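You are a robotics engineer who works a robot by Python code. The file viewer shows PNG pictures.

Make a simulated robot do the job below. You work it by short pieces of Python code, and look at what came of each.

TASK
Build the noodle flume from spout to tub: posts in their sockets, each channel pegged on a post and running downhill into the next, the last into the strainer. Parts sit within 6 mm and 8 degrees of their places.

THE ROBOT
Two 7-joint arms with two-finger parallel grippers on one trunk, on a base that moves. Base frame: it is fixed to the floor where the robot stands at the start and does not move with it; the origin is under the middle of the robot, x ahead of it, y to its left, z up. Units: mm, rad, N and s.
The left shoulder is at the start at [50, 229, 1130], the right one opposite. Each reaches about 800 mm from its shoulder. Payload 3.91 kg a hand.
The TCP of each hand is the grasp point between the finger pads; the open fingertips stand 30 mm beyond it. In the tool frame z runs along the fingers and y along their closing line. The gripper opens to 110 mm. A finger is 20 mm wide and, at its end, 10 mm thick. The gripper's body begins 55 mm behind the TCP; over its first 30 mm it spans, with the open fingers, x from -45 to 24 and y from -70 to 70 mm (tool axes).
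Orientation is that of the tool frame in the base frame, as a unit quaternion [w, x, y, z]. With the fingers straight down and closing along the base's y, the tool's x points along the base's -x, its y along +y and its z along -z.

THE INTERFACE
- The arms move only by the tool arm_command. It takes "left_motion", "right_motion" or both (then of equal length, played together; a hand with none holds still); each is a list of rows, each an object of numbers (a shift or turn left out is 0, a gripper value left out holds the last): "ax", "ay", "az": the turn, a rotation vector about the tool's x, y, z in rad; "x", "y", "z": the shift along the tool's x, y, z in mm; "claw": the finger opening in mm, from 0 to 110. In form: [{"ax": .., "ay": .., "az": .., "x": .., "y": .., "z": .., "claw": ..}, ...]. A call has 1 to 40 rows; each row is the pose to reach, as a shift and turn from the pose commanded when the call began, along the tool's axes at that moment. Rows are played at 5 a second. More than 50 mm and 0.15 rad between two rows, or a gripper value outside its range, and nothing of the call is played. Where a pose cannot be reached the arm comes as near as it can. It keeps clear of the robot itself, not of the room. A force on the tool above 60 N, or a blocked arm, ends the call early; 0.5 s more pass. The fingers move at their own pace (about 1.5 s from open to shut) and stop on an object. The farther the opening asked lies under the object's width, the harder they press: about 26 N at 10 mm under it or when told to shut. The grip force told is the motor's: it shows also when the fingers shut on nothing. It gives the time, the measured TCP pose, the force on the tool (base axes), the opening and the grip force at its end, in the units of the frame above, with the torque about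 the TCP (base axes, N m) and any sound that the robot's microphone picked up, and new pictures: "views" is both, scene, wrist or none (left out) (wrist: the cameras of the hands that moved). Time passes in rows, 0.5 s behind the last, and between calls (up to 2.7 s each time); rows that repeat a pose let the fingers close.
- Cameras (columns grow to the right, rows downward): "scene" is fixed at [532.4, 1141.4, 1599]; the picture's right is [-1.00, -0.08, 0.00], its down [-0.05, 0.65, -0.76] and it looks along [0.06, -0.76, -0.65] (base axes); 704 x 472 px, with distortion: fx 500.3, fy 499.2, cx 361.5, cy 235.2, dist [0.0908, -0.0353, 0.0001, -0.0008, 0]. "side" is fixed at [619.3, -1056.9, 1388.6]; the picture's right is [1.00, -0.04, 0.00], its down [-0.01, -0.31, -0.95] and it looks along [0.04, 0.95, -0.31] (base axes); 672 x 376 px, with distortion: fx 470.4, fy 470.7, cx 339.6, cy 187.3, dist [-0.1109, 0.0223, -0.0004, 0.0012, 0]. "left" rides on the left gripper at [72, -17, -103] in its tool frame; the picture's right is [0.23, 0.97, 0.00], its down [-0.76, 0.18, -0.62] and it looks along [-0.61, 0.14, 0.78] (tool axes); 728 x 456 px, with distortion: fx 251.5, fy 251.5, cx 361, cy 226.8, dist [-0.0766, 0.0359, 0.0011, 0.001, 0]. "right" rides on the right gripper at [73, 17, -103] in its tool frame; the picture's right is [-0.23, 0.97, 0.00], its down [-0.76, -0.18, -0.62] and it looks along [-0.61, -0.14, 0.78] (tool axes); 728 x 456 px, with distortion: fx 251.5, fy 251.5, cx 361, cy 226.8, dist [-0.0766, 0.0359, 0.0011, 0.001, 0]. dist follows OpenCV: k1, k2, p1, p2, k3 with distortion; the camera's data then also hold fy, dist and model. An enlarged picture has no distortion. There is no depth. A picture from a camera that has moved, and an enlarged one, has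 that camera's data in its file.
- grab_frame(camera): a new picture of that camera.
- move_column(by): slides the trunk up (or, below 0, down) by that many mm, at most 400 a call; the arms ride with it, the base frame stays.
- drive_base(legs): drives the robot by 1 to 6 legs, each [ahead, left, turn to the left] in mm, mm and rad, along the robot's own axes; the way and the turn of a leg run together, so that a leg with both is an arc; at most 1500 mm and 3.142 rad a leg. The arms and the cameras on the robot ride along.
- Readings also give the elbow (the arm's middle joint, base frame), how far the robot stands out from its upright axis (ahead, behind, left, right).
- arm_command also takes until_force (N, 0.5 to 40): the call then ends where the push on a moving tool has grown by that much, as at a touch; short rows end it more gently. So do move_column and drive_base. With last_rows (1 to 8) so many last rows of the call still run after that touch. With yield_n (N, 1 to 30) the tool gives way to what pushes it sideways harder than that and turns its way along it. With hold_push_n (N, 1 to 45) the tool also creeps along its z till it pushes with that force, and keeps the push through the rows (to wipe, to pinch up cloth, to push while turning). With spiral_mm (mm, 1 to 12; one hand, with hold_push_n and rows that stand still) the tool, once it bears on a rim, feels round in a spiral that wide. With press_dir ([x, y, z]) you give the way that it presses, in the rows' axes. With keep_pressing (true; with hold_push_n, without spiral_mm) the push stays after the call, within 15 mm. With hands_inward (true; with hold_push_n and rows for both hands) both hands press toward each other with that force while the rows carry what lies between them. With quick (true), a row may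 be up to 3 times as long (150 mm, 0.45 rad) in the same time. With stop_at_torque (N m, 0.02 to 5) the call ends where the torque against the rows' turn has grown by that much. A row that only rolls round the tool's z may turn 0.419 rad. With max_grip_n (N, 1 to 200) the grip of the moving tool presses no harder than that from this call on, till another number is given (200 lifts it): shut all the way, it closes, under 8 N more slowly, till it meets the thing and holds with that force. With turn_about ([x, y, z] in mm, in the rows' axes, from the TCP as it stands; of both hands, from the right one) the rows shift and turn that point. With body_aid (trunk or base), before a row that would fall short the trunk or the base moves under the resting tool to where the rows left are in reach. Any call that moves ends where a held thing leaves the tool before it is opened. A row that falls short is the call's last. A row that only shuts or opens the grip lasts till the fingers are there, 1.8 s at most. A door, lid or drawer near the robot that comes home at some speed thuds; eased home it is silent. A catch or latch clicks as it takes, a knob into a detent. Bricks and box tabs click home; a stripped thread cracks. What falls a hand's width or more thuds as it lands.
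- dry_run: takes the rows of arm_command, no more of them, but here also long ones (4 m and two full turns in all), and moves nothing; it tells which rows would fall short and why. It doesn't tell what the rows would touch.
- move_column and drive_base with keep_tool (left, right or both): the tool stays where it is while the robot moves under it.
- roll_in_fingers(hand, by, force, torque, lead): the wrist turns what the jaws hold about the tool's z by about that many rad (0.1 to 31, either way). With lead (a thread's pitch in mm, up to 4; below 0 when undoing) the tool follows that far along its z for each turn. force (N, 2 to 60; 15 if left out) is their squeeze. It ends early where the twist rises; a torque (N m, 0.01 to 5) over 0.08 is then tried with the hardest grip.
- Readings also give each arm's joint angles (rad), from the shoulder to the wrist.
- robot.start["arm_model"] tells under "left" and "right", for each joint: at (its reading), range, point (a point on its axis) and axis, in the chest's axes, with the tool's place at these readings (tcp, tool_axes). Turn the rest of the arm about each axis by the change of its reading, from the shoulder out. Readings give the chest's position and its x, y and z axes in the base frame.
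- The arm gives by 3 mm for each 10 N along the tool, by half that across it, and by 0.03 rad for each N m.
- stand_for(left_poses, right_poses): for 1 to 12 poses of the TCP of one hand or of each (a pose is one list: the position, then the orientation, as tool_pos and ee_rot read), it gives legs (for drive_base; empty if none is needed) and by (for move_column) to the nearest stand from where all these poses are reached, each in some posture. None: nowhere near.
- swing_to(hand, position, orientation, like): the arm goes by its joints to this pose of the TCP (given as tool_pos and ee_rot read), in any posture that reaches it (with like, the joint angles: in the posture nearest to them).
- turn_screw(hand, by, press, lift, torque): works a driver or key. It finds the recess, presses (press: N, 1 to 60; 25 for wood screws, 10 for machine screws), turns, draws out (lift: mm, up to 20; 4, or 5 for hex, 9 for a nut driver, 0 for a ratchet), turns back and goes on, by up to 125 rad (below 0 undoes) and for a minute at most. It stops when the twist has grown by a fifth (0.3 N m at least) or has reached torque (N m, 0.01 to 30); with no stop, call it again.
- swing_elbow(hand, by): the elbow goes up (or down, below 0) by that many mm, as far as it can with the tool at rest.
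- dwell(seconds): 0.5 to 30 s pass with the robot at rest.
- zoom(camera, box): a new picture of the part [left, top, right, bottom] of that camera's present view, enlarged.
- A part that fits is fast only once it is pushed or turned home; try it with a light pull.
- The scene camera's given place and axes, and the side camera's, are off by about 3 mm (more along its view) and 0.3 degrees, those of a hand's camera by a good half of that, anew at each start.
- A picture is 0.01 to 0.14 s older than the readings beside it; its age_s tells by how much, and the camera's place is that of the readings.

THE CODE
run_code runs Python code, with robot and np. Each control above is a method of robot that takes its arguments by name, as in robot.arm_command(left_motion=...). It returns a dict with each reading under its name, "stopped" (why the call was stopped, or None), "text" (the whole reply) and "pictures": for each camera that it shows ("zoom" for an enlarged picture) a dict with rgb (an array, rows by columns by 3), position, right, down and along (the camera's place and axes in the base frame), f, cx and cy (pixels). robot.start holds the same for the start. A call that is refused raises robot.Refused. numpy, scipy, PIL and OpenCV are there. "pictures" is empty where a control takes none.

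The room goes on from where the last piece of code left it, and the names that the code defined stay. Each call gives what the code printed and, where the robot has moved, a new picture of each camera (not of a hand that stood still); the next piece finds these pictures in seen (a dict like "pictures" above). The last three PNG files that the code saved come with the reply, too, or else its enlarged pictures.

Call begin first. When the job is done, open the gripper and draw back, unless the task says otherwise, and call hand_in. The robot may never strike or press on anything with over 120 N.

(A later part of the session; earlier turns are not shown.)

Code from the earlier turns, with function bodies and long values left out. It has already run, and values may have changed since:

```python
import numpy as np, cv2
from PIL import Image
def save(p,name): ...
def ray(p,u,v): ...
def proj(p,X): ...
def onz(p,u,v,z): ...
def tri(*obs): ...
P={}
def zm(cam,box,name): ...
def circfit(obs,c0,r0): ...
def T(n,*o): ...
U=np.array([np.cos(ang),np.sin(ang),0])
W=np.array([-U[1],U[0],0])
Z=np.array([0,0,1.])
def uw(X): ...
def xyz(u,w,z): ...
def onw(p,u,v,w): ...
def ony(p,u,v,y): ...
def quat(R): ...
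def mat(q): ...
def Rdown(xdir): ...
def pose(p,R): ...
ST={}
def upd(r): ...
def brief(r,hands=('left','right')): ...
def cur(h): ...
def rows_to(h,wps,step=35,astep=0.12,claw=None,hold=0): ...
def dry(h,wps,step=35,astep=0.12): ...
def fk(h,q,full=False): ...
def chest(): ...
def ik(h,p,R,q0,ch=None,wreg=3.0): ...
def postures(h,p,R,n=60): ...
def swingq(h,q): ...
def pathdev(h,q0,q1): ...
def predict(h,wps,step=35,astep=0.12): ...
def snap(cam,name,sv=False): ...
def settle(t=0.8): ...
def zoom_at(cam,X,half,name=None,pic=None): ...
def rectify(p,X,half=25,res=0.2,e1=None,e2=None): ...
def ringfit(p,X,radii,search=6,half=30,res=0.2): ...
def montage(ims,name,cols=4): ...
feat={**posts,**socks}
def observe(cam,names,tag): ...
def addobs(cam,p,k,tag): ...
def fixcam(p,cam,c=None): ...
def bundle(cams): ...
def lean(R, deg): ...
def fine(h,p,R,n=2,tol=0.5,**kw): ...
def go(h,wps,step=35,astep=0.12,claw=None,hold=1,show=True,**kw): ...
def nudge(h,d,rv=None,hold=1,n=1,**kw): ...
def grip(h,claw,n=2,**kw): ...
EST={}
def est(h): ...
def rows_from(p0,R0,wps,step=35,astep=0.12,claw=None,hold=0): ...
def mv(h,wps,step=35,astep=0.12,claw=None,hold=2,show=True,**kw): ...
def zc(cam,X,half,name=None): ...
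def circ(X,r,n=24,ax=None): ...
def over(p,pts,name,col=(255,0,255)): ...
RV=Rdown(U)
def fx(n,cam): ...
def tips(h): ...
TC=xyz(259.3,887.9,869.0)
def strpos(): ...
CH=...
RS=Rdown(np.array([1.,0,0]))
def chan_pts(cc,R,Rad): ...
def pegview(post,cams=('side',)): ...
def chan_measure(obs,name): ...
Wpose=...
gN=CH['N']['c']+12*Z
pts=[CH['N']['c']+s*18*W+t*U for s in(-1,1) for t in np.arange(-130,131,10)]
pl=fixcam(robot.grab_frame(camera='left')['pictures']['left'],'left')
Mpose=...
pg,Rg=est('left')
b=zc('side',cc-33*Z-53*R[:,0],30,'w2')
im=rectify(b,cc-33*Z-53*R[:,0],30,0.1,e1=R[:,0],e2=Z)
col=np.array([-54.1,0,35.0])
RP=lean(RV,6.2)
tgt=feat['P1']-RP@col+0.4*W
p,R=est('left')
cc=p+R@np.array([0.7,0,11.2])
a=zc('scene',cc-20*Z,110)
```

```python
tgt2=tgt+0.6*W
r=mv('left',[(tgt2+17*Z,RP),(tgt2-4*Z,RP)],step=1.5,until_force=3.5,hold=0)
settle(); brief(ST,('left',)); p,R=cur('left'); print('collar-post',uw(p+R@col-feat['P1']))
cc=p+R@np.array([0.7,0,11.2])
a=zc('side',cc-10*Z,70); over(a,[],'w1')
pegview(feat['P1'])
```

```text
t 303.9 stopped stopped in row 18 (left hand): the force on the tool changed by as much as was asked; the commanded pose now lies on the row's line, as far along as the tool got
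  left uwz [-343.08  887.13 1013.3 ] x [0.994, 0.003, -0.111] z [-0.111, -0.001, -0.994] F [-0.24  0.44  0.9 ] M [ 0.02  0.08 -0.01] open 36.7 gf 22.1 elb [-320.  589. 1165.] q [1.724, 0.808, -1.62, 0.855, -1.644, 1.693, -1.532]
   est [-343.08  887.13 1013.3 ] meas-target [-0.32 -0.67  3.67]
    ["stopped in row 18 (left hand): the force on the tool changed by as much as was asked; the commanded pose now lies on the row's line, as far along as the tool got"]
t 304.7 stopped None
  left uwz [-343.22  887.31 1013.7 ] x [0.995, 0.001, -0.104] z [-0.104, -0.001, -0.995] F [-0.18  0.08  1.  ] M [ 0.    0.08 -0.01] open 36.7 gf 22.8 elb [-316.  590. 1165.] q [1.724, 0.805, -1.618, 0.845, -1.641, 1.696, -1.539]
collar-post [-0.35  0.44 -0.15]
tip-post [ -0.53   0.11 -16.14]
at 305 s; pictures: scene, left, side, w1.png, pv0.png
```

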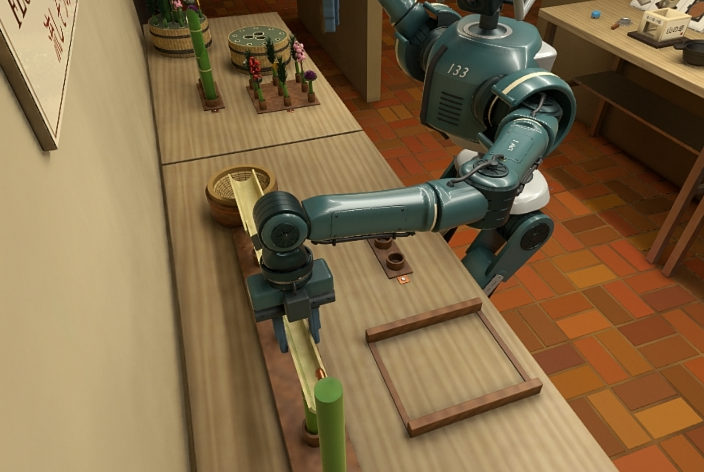

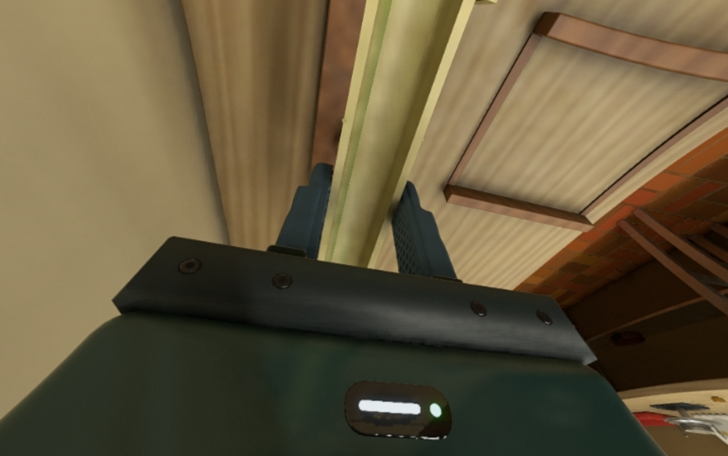

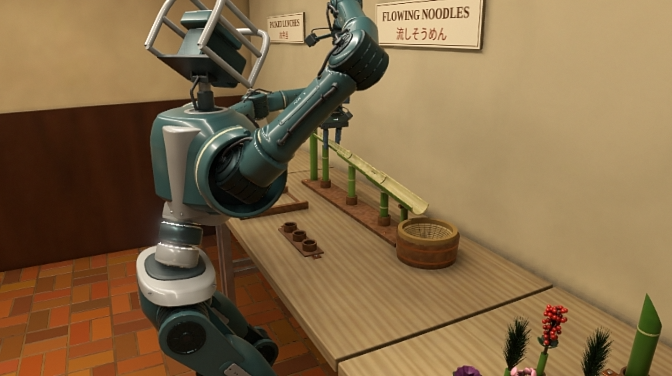

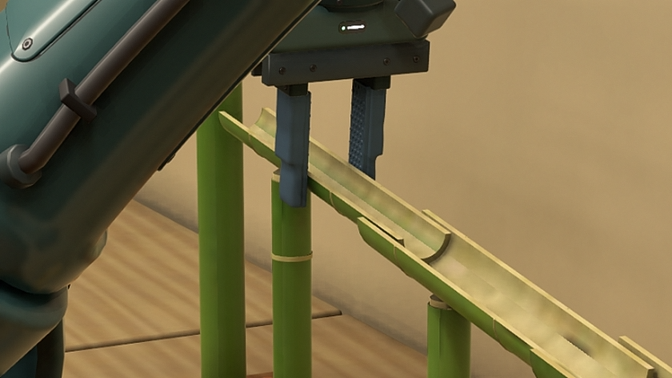

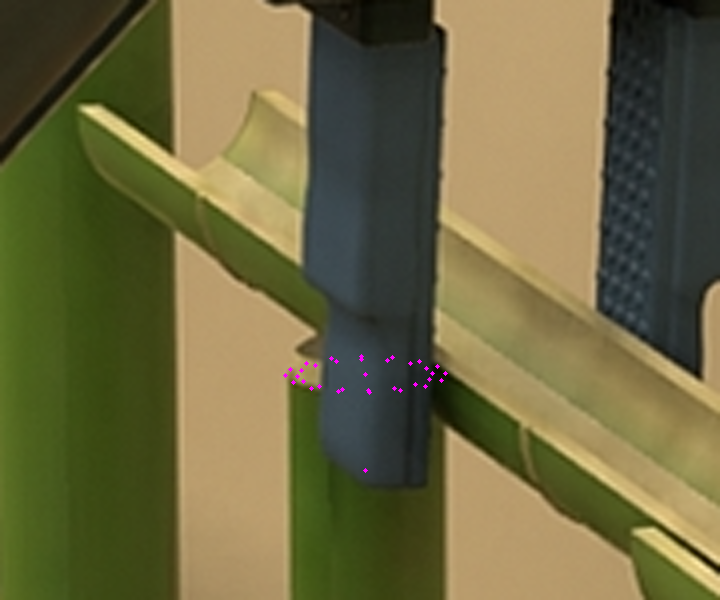

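```python
grip('left',36); grip('left',42); grip('left',64)
p,R=est('left'); mv('left',[(p-35*R[:,2],R)],step=6); mv('left',[(p+75*Z+10*U,R),(xyz(-280,690,1090),RV)],step=22)
mv('left',[(xyz(-300,620,1090),RV)],claw=100)
mv('right',[(xyz(160,650,1280),Rdown(-W))],claw=100)
settle(2)
a=zc('side',cc-10*Z,70,'w1'); over(a,[],'w1')
a=zc('scene',cc-20*Z,115,'w2'); over(a,[],'w2')
a=zc('side',xyz(-100,887,950),190,'w3'); over(a,[],'w3')
```

```text
t 305.3 stopped None
  left uwz [-343.13  887.27 1013.2 ] x [0.994, 0.003, -0.11] z [-0.11, -0.002, -0.994] F [-0.91  0.41  1.8 ] M [0.01 0.02 0.01] open 37.4 gf 4.5 elb [-316.  590. 1165.] q [1.723, 0.806, -1.618, 0.848, -1.642, 1.695, -1.538]
t 306.1 stopped None
  left uwz [-343.17  887.17 1013.1 ] x [0.994, 0.003, -0.11] z [-0.11, -0.002, -0.994] F [-0.58 -0.07 -0.2 ] M [ 0.02  0.   -0.03] open 42.2 gf 0.0 elb [-317.  588. 1167.] q [1.723, 0.806, -1.618, 0.848, -1.642, 1.695, -1.536]
t 307.1 stopped None
  left uwz [-343.17  887.17 1013.1 ] x [0.994, 0.003, -0.11] z [-0.11, -0.002, -0.994] F [0.22 0.01 0.5 ] M [-0.01 -0.02 -0.03] open 64.2 gf 0.0 elb [-317.  588. 1167.] q [1.723, 0.806, -1.618, 0.848, -1.642, 1.695, -1.536]
t 308.8 stopped None
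  left uwz [-338.54  887.71 1047.8 ] x [0.994, 0.003, -0.11] z [-0.11, -0.002, -0.994] F [0.06 0.63 0.6 ] M [ 0.02  0.   -0.01] open 64.2 gf 0.0 elb [-308.  595. 1184.] q [1.782, 0.777, -1.609, 0.806, -1.646, 1.759, -1.555]
   est [-338.86  887.44 1047.94] meas-target [ 0.65  0.55 -0.28]
t 311.8 stopped None
  left uwz [-281.01  690.17 1090.4 ] x [1.0, -0.006, 0.003] z [0.003, -0.005, -1.0] F [ 0.16 -0.62  0.  ] M [-0.04 -0.    0.  ] open 64.2 gf 0.0 elb [-407.  442. 1160.] q [1.881, 1.356, -1.443, 1.841, -1.375, 1.967, -1.042]
   est [-280.51  690.09 1090.2 ] meas-target [-1.01  0.17  0.4 ]
t 312.8 stopped None
  left uwz [-300.24  628.96 1090.  ] x [1.0, -0.006, 0.004] z [0.004, -0.002, -1.0] F [ 0.28 -0.35 -0.3 ] M [-0.02 -0.01  0.  ] open 100.4 gf 0.1 elb [-416.  387. 1145.] q [1.897, 1.548, -1.388, 2.005, -1.328, 2.025, -1.056]
   est [-300.24  628.96 1090.  ] meas-target [-0.24  8.96  0.  ]
t 314.4 stopped None
  right uwz [ 159.94  649.38 1279.7 ] x [-0.007, -1.0, 0.005] z [-0.003, -0.005, -1.0] F [-0.19  0.31  0.1 ] M [ 0.02 -0.05 -0.04] open 99.8 gf 0.1 elb [ 425.  558. 1361.] q [2.426, 0.302, -1.564, 1.447, -0.754, 1.892, -1.85]
   est [ 159.98  649.79 1279.9 ] meas-target [-0.06 -0.62 -0.3 ]
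at 316 s; pictures: scene, right, left, side, w1.png, w2.png, w3.png
```

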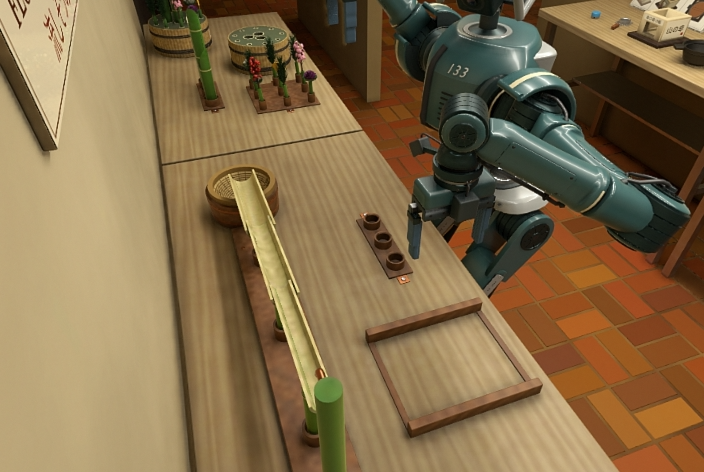

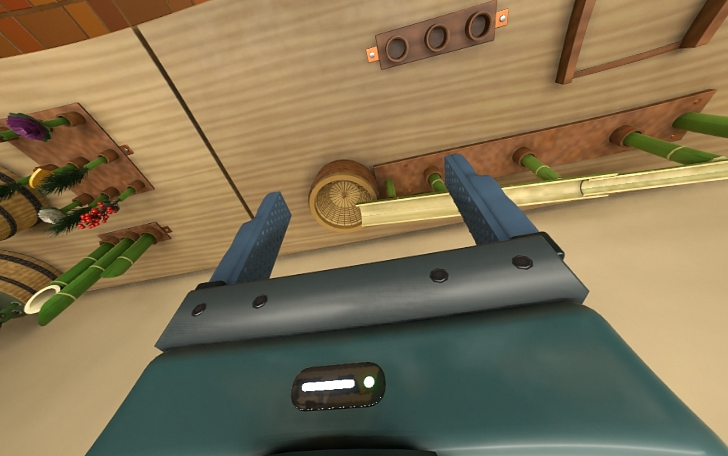

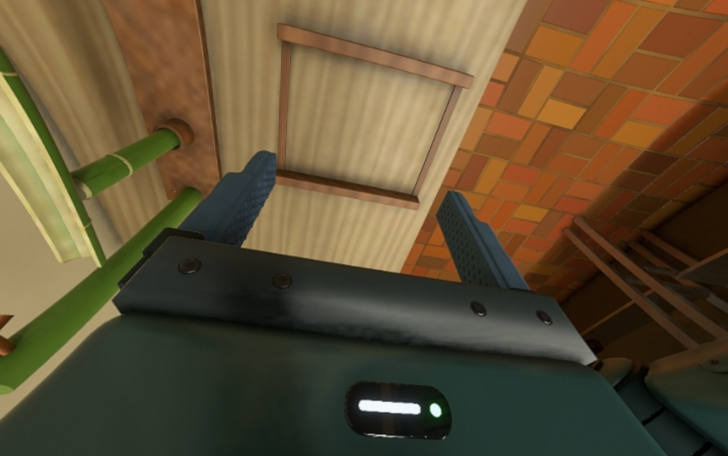

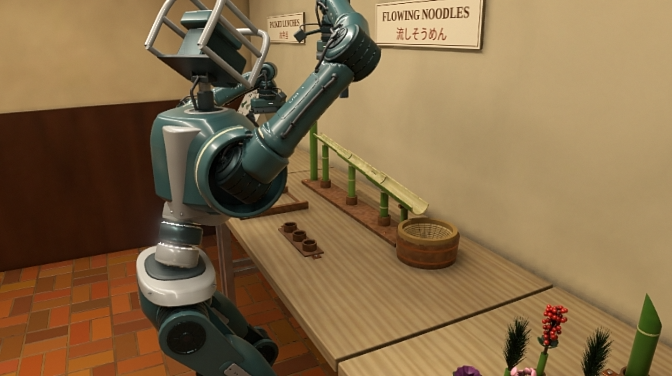

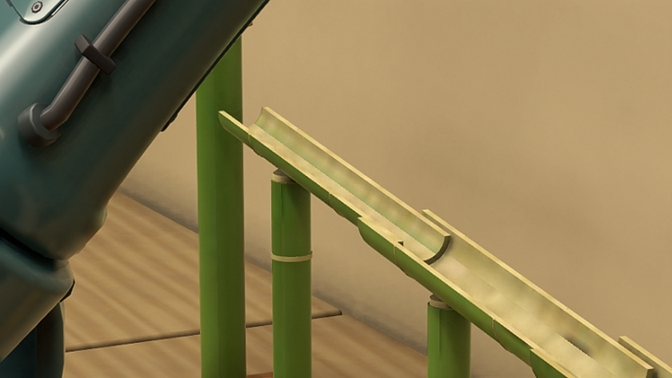

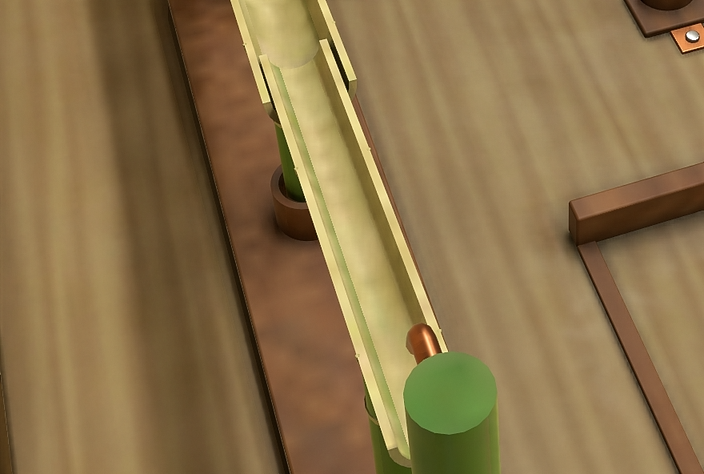

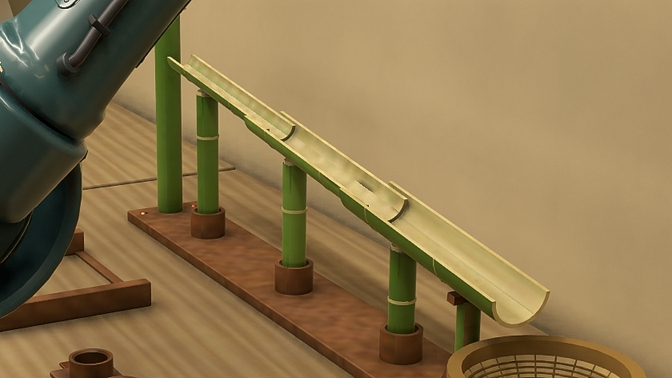

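```python
a,b=P['w1'],P['w2']
for n,o in dict(up_wall=[(a,266,107),(b,390,448)],down_wall=[(a,449,236),(b,262,56)],down_near=[(a,401,241),(b,323,40)]).items():
    X,e=tri(*o); print('N',n,uw(X),e)
r=upd(robot.drive_base(legs=[[-130,0,0]])); EST.clear(); print(r['stopped'])
settle(5)
def model(fl,Rad):
    f,l=fl; x=(l-f)/np.linalg.norm(l-f); y=np.cross(-Z,x); y/=np.linalg.norm(y); return chan_pts((f+l)/2,np.stack([x,y,np.cross(x,y)],1),Rad)
a=zc('side',xyz(-60,887,950),200); over(a,[],'w1')
a=zc('scene',xyz(30,887,930),150); over(a,[model(Wpose,30),model(Mpose,24),circ(TC+14*Z,82,48)],'w2')
s0=np.asarray(robot.start['pictures']['scene']['rgb']).astype(float); s1=np.asarray(robot.grab_frame(camera='scene')['pictures']['scene']['rgb']).astype(float)
Image.fromarray(np.clip(np.abs(s0-s1)*3,0,255).astype(np.uint8)).save('w3.png')
```

```text
N up_wall [-472.3   903.16 1016.92] [0.38 0.38]
N down_wall [-214.8   903.5   985.15] [0.58 0.58]
N down_near [-214.82  871.21  985.75] [0.67 0.67]
None
at 323 s; pictures: scene, right, left, side, w1.png, w2.png, w3.png
```

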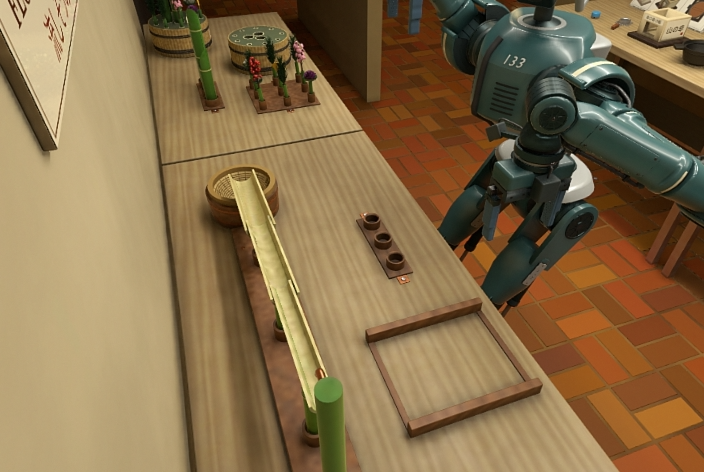

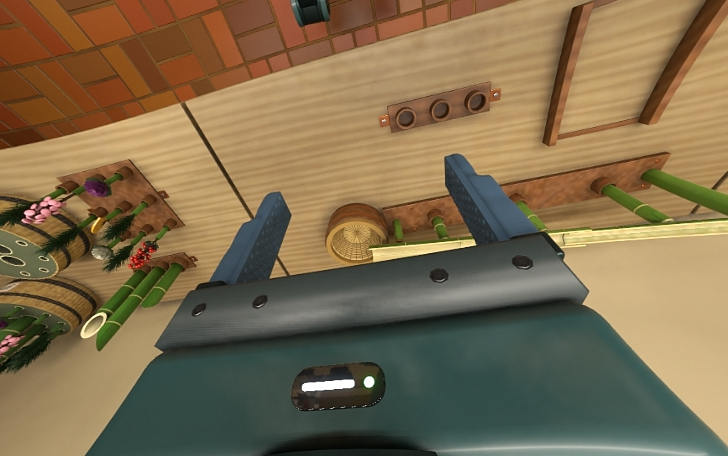

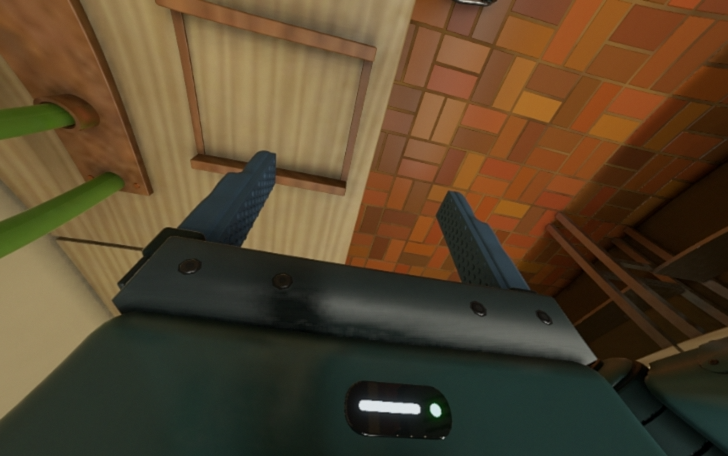

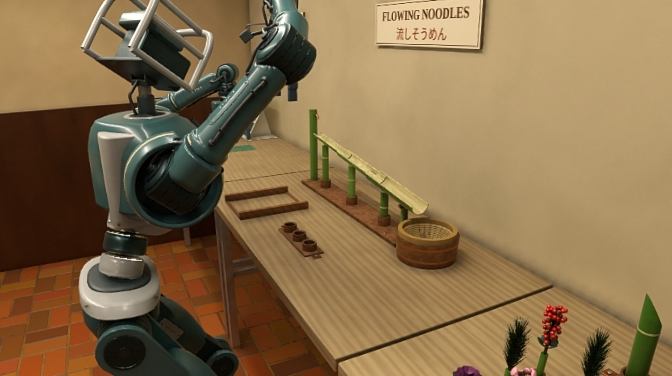

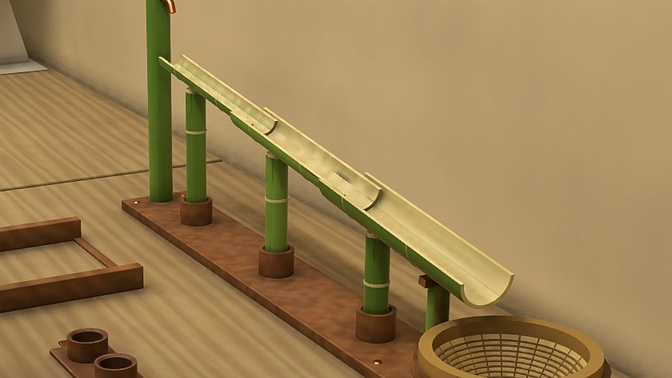

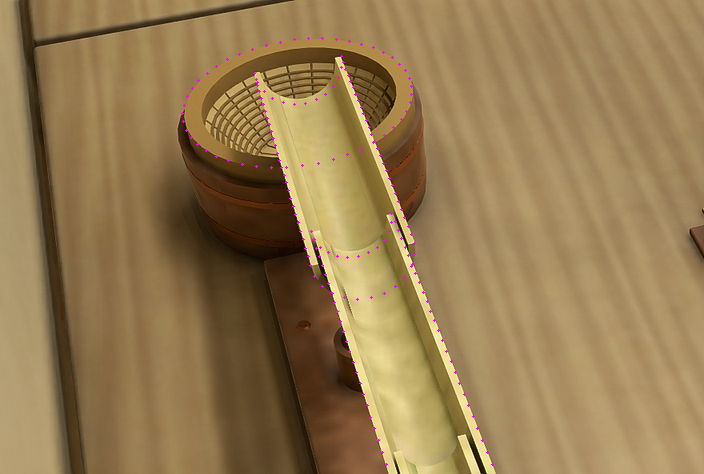

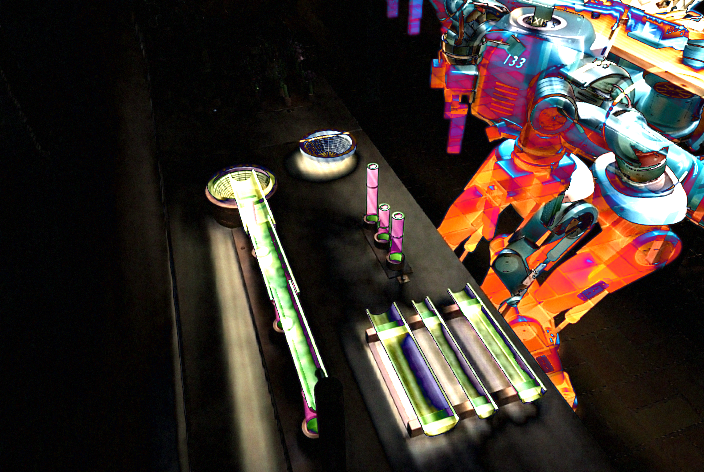

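Request:
hand_in()

```text
Handed in.
```

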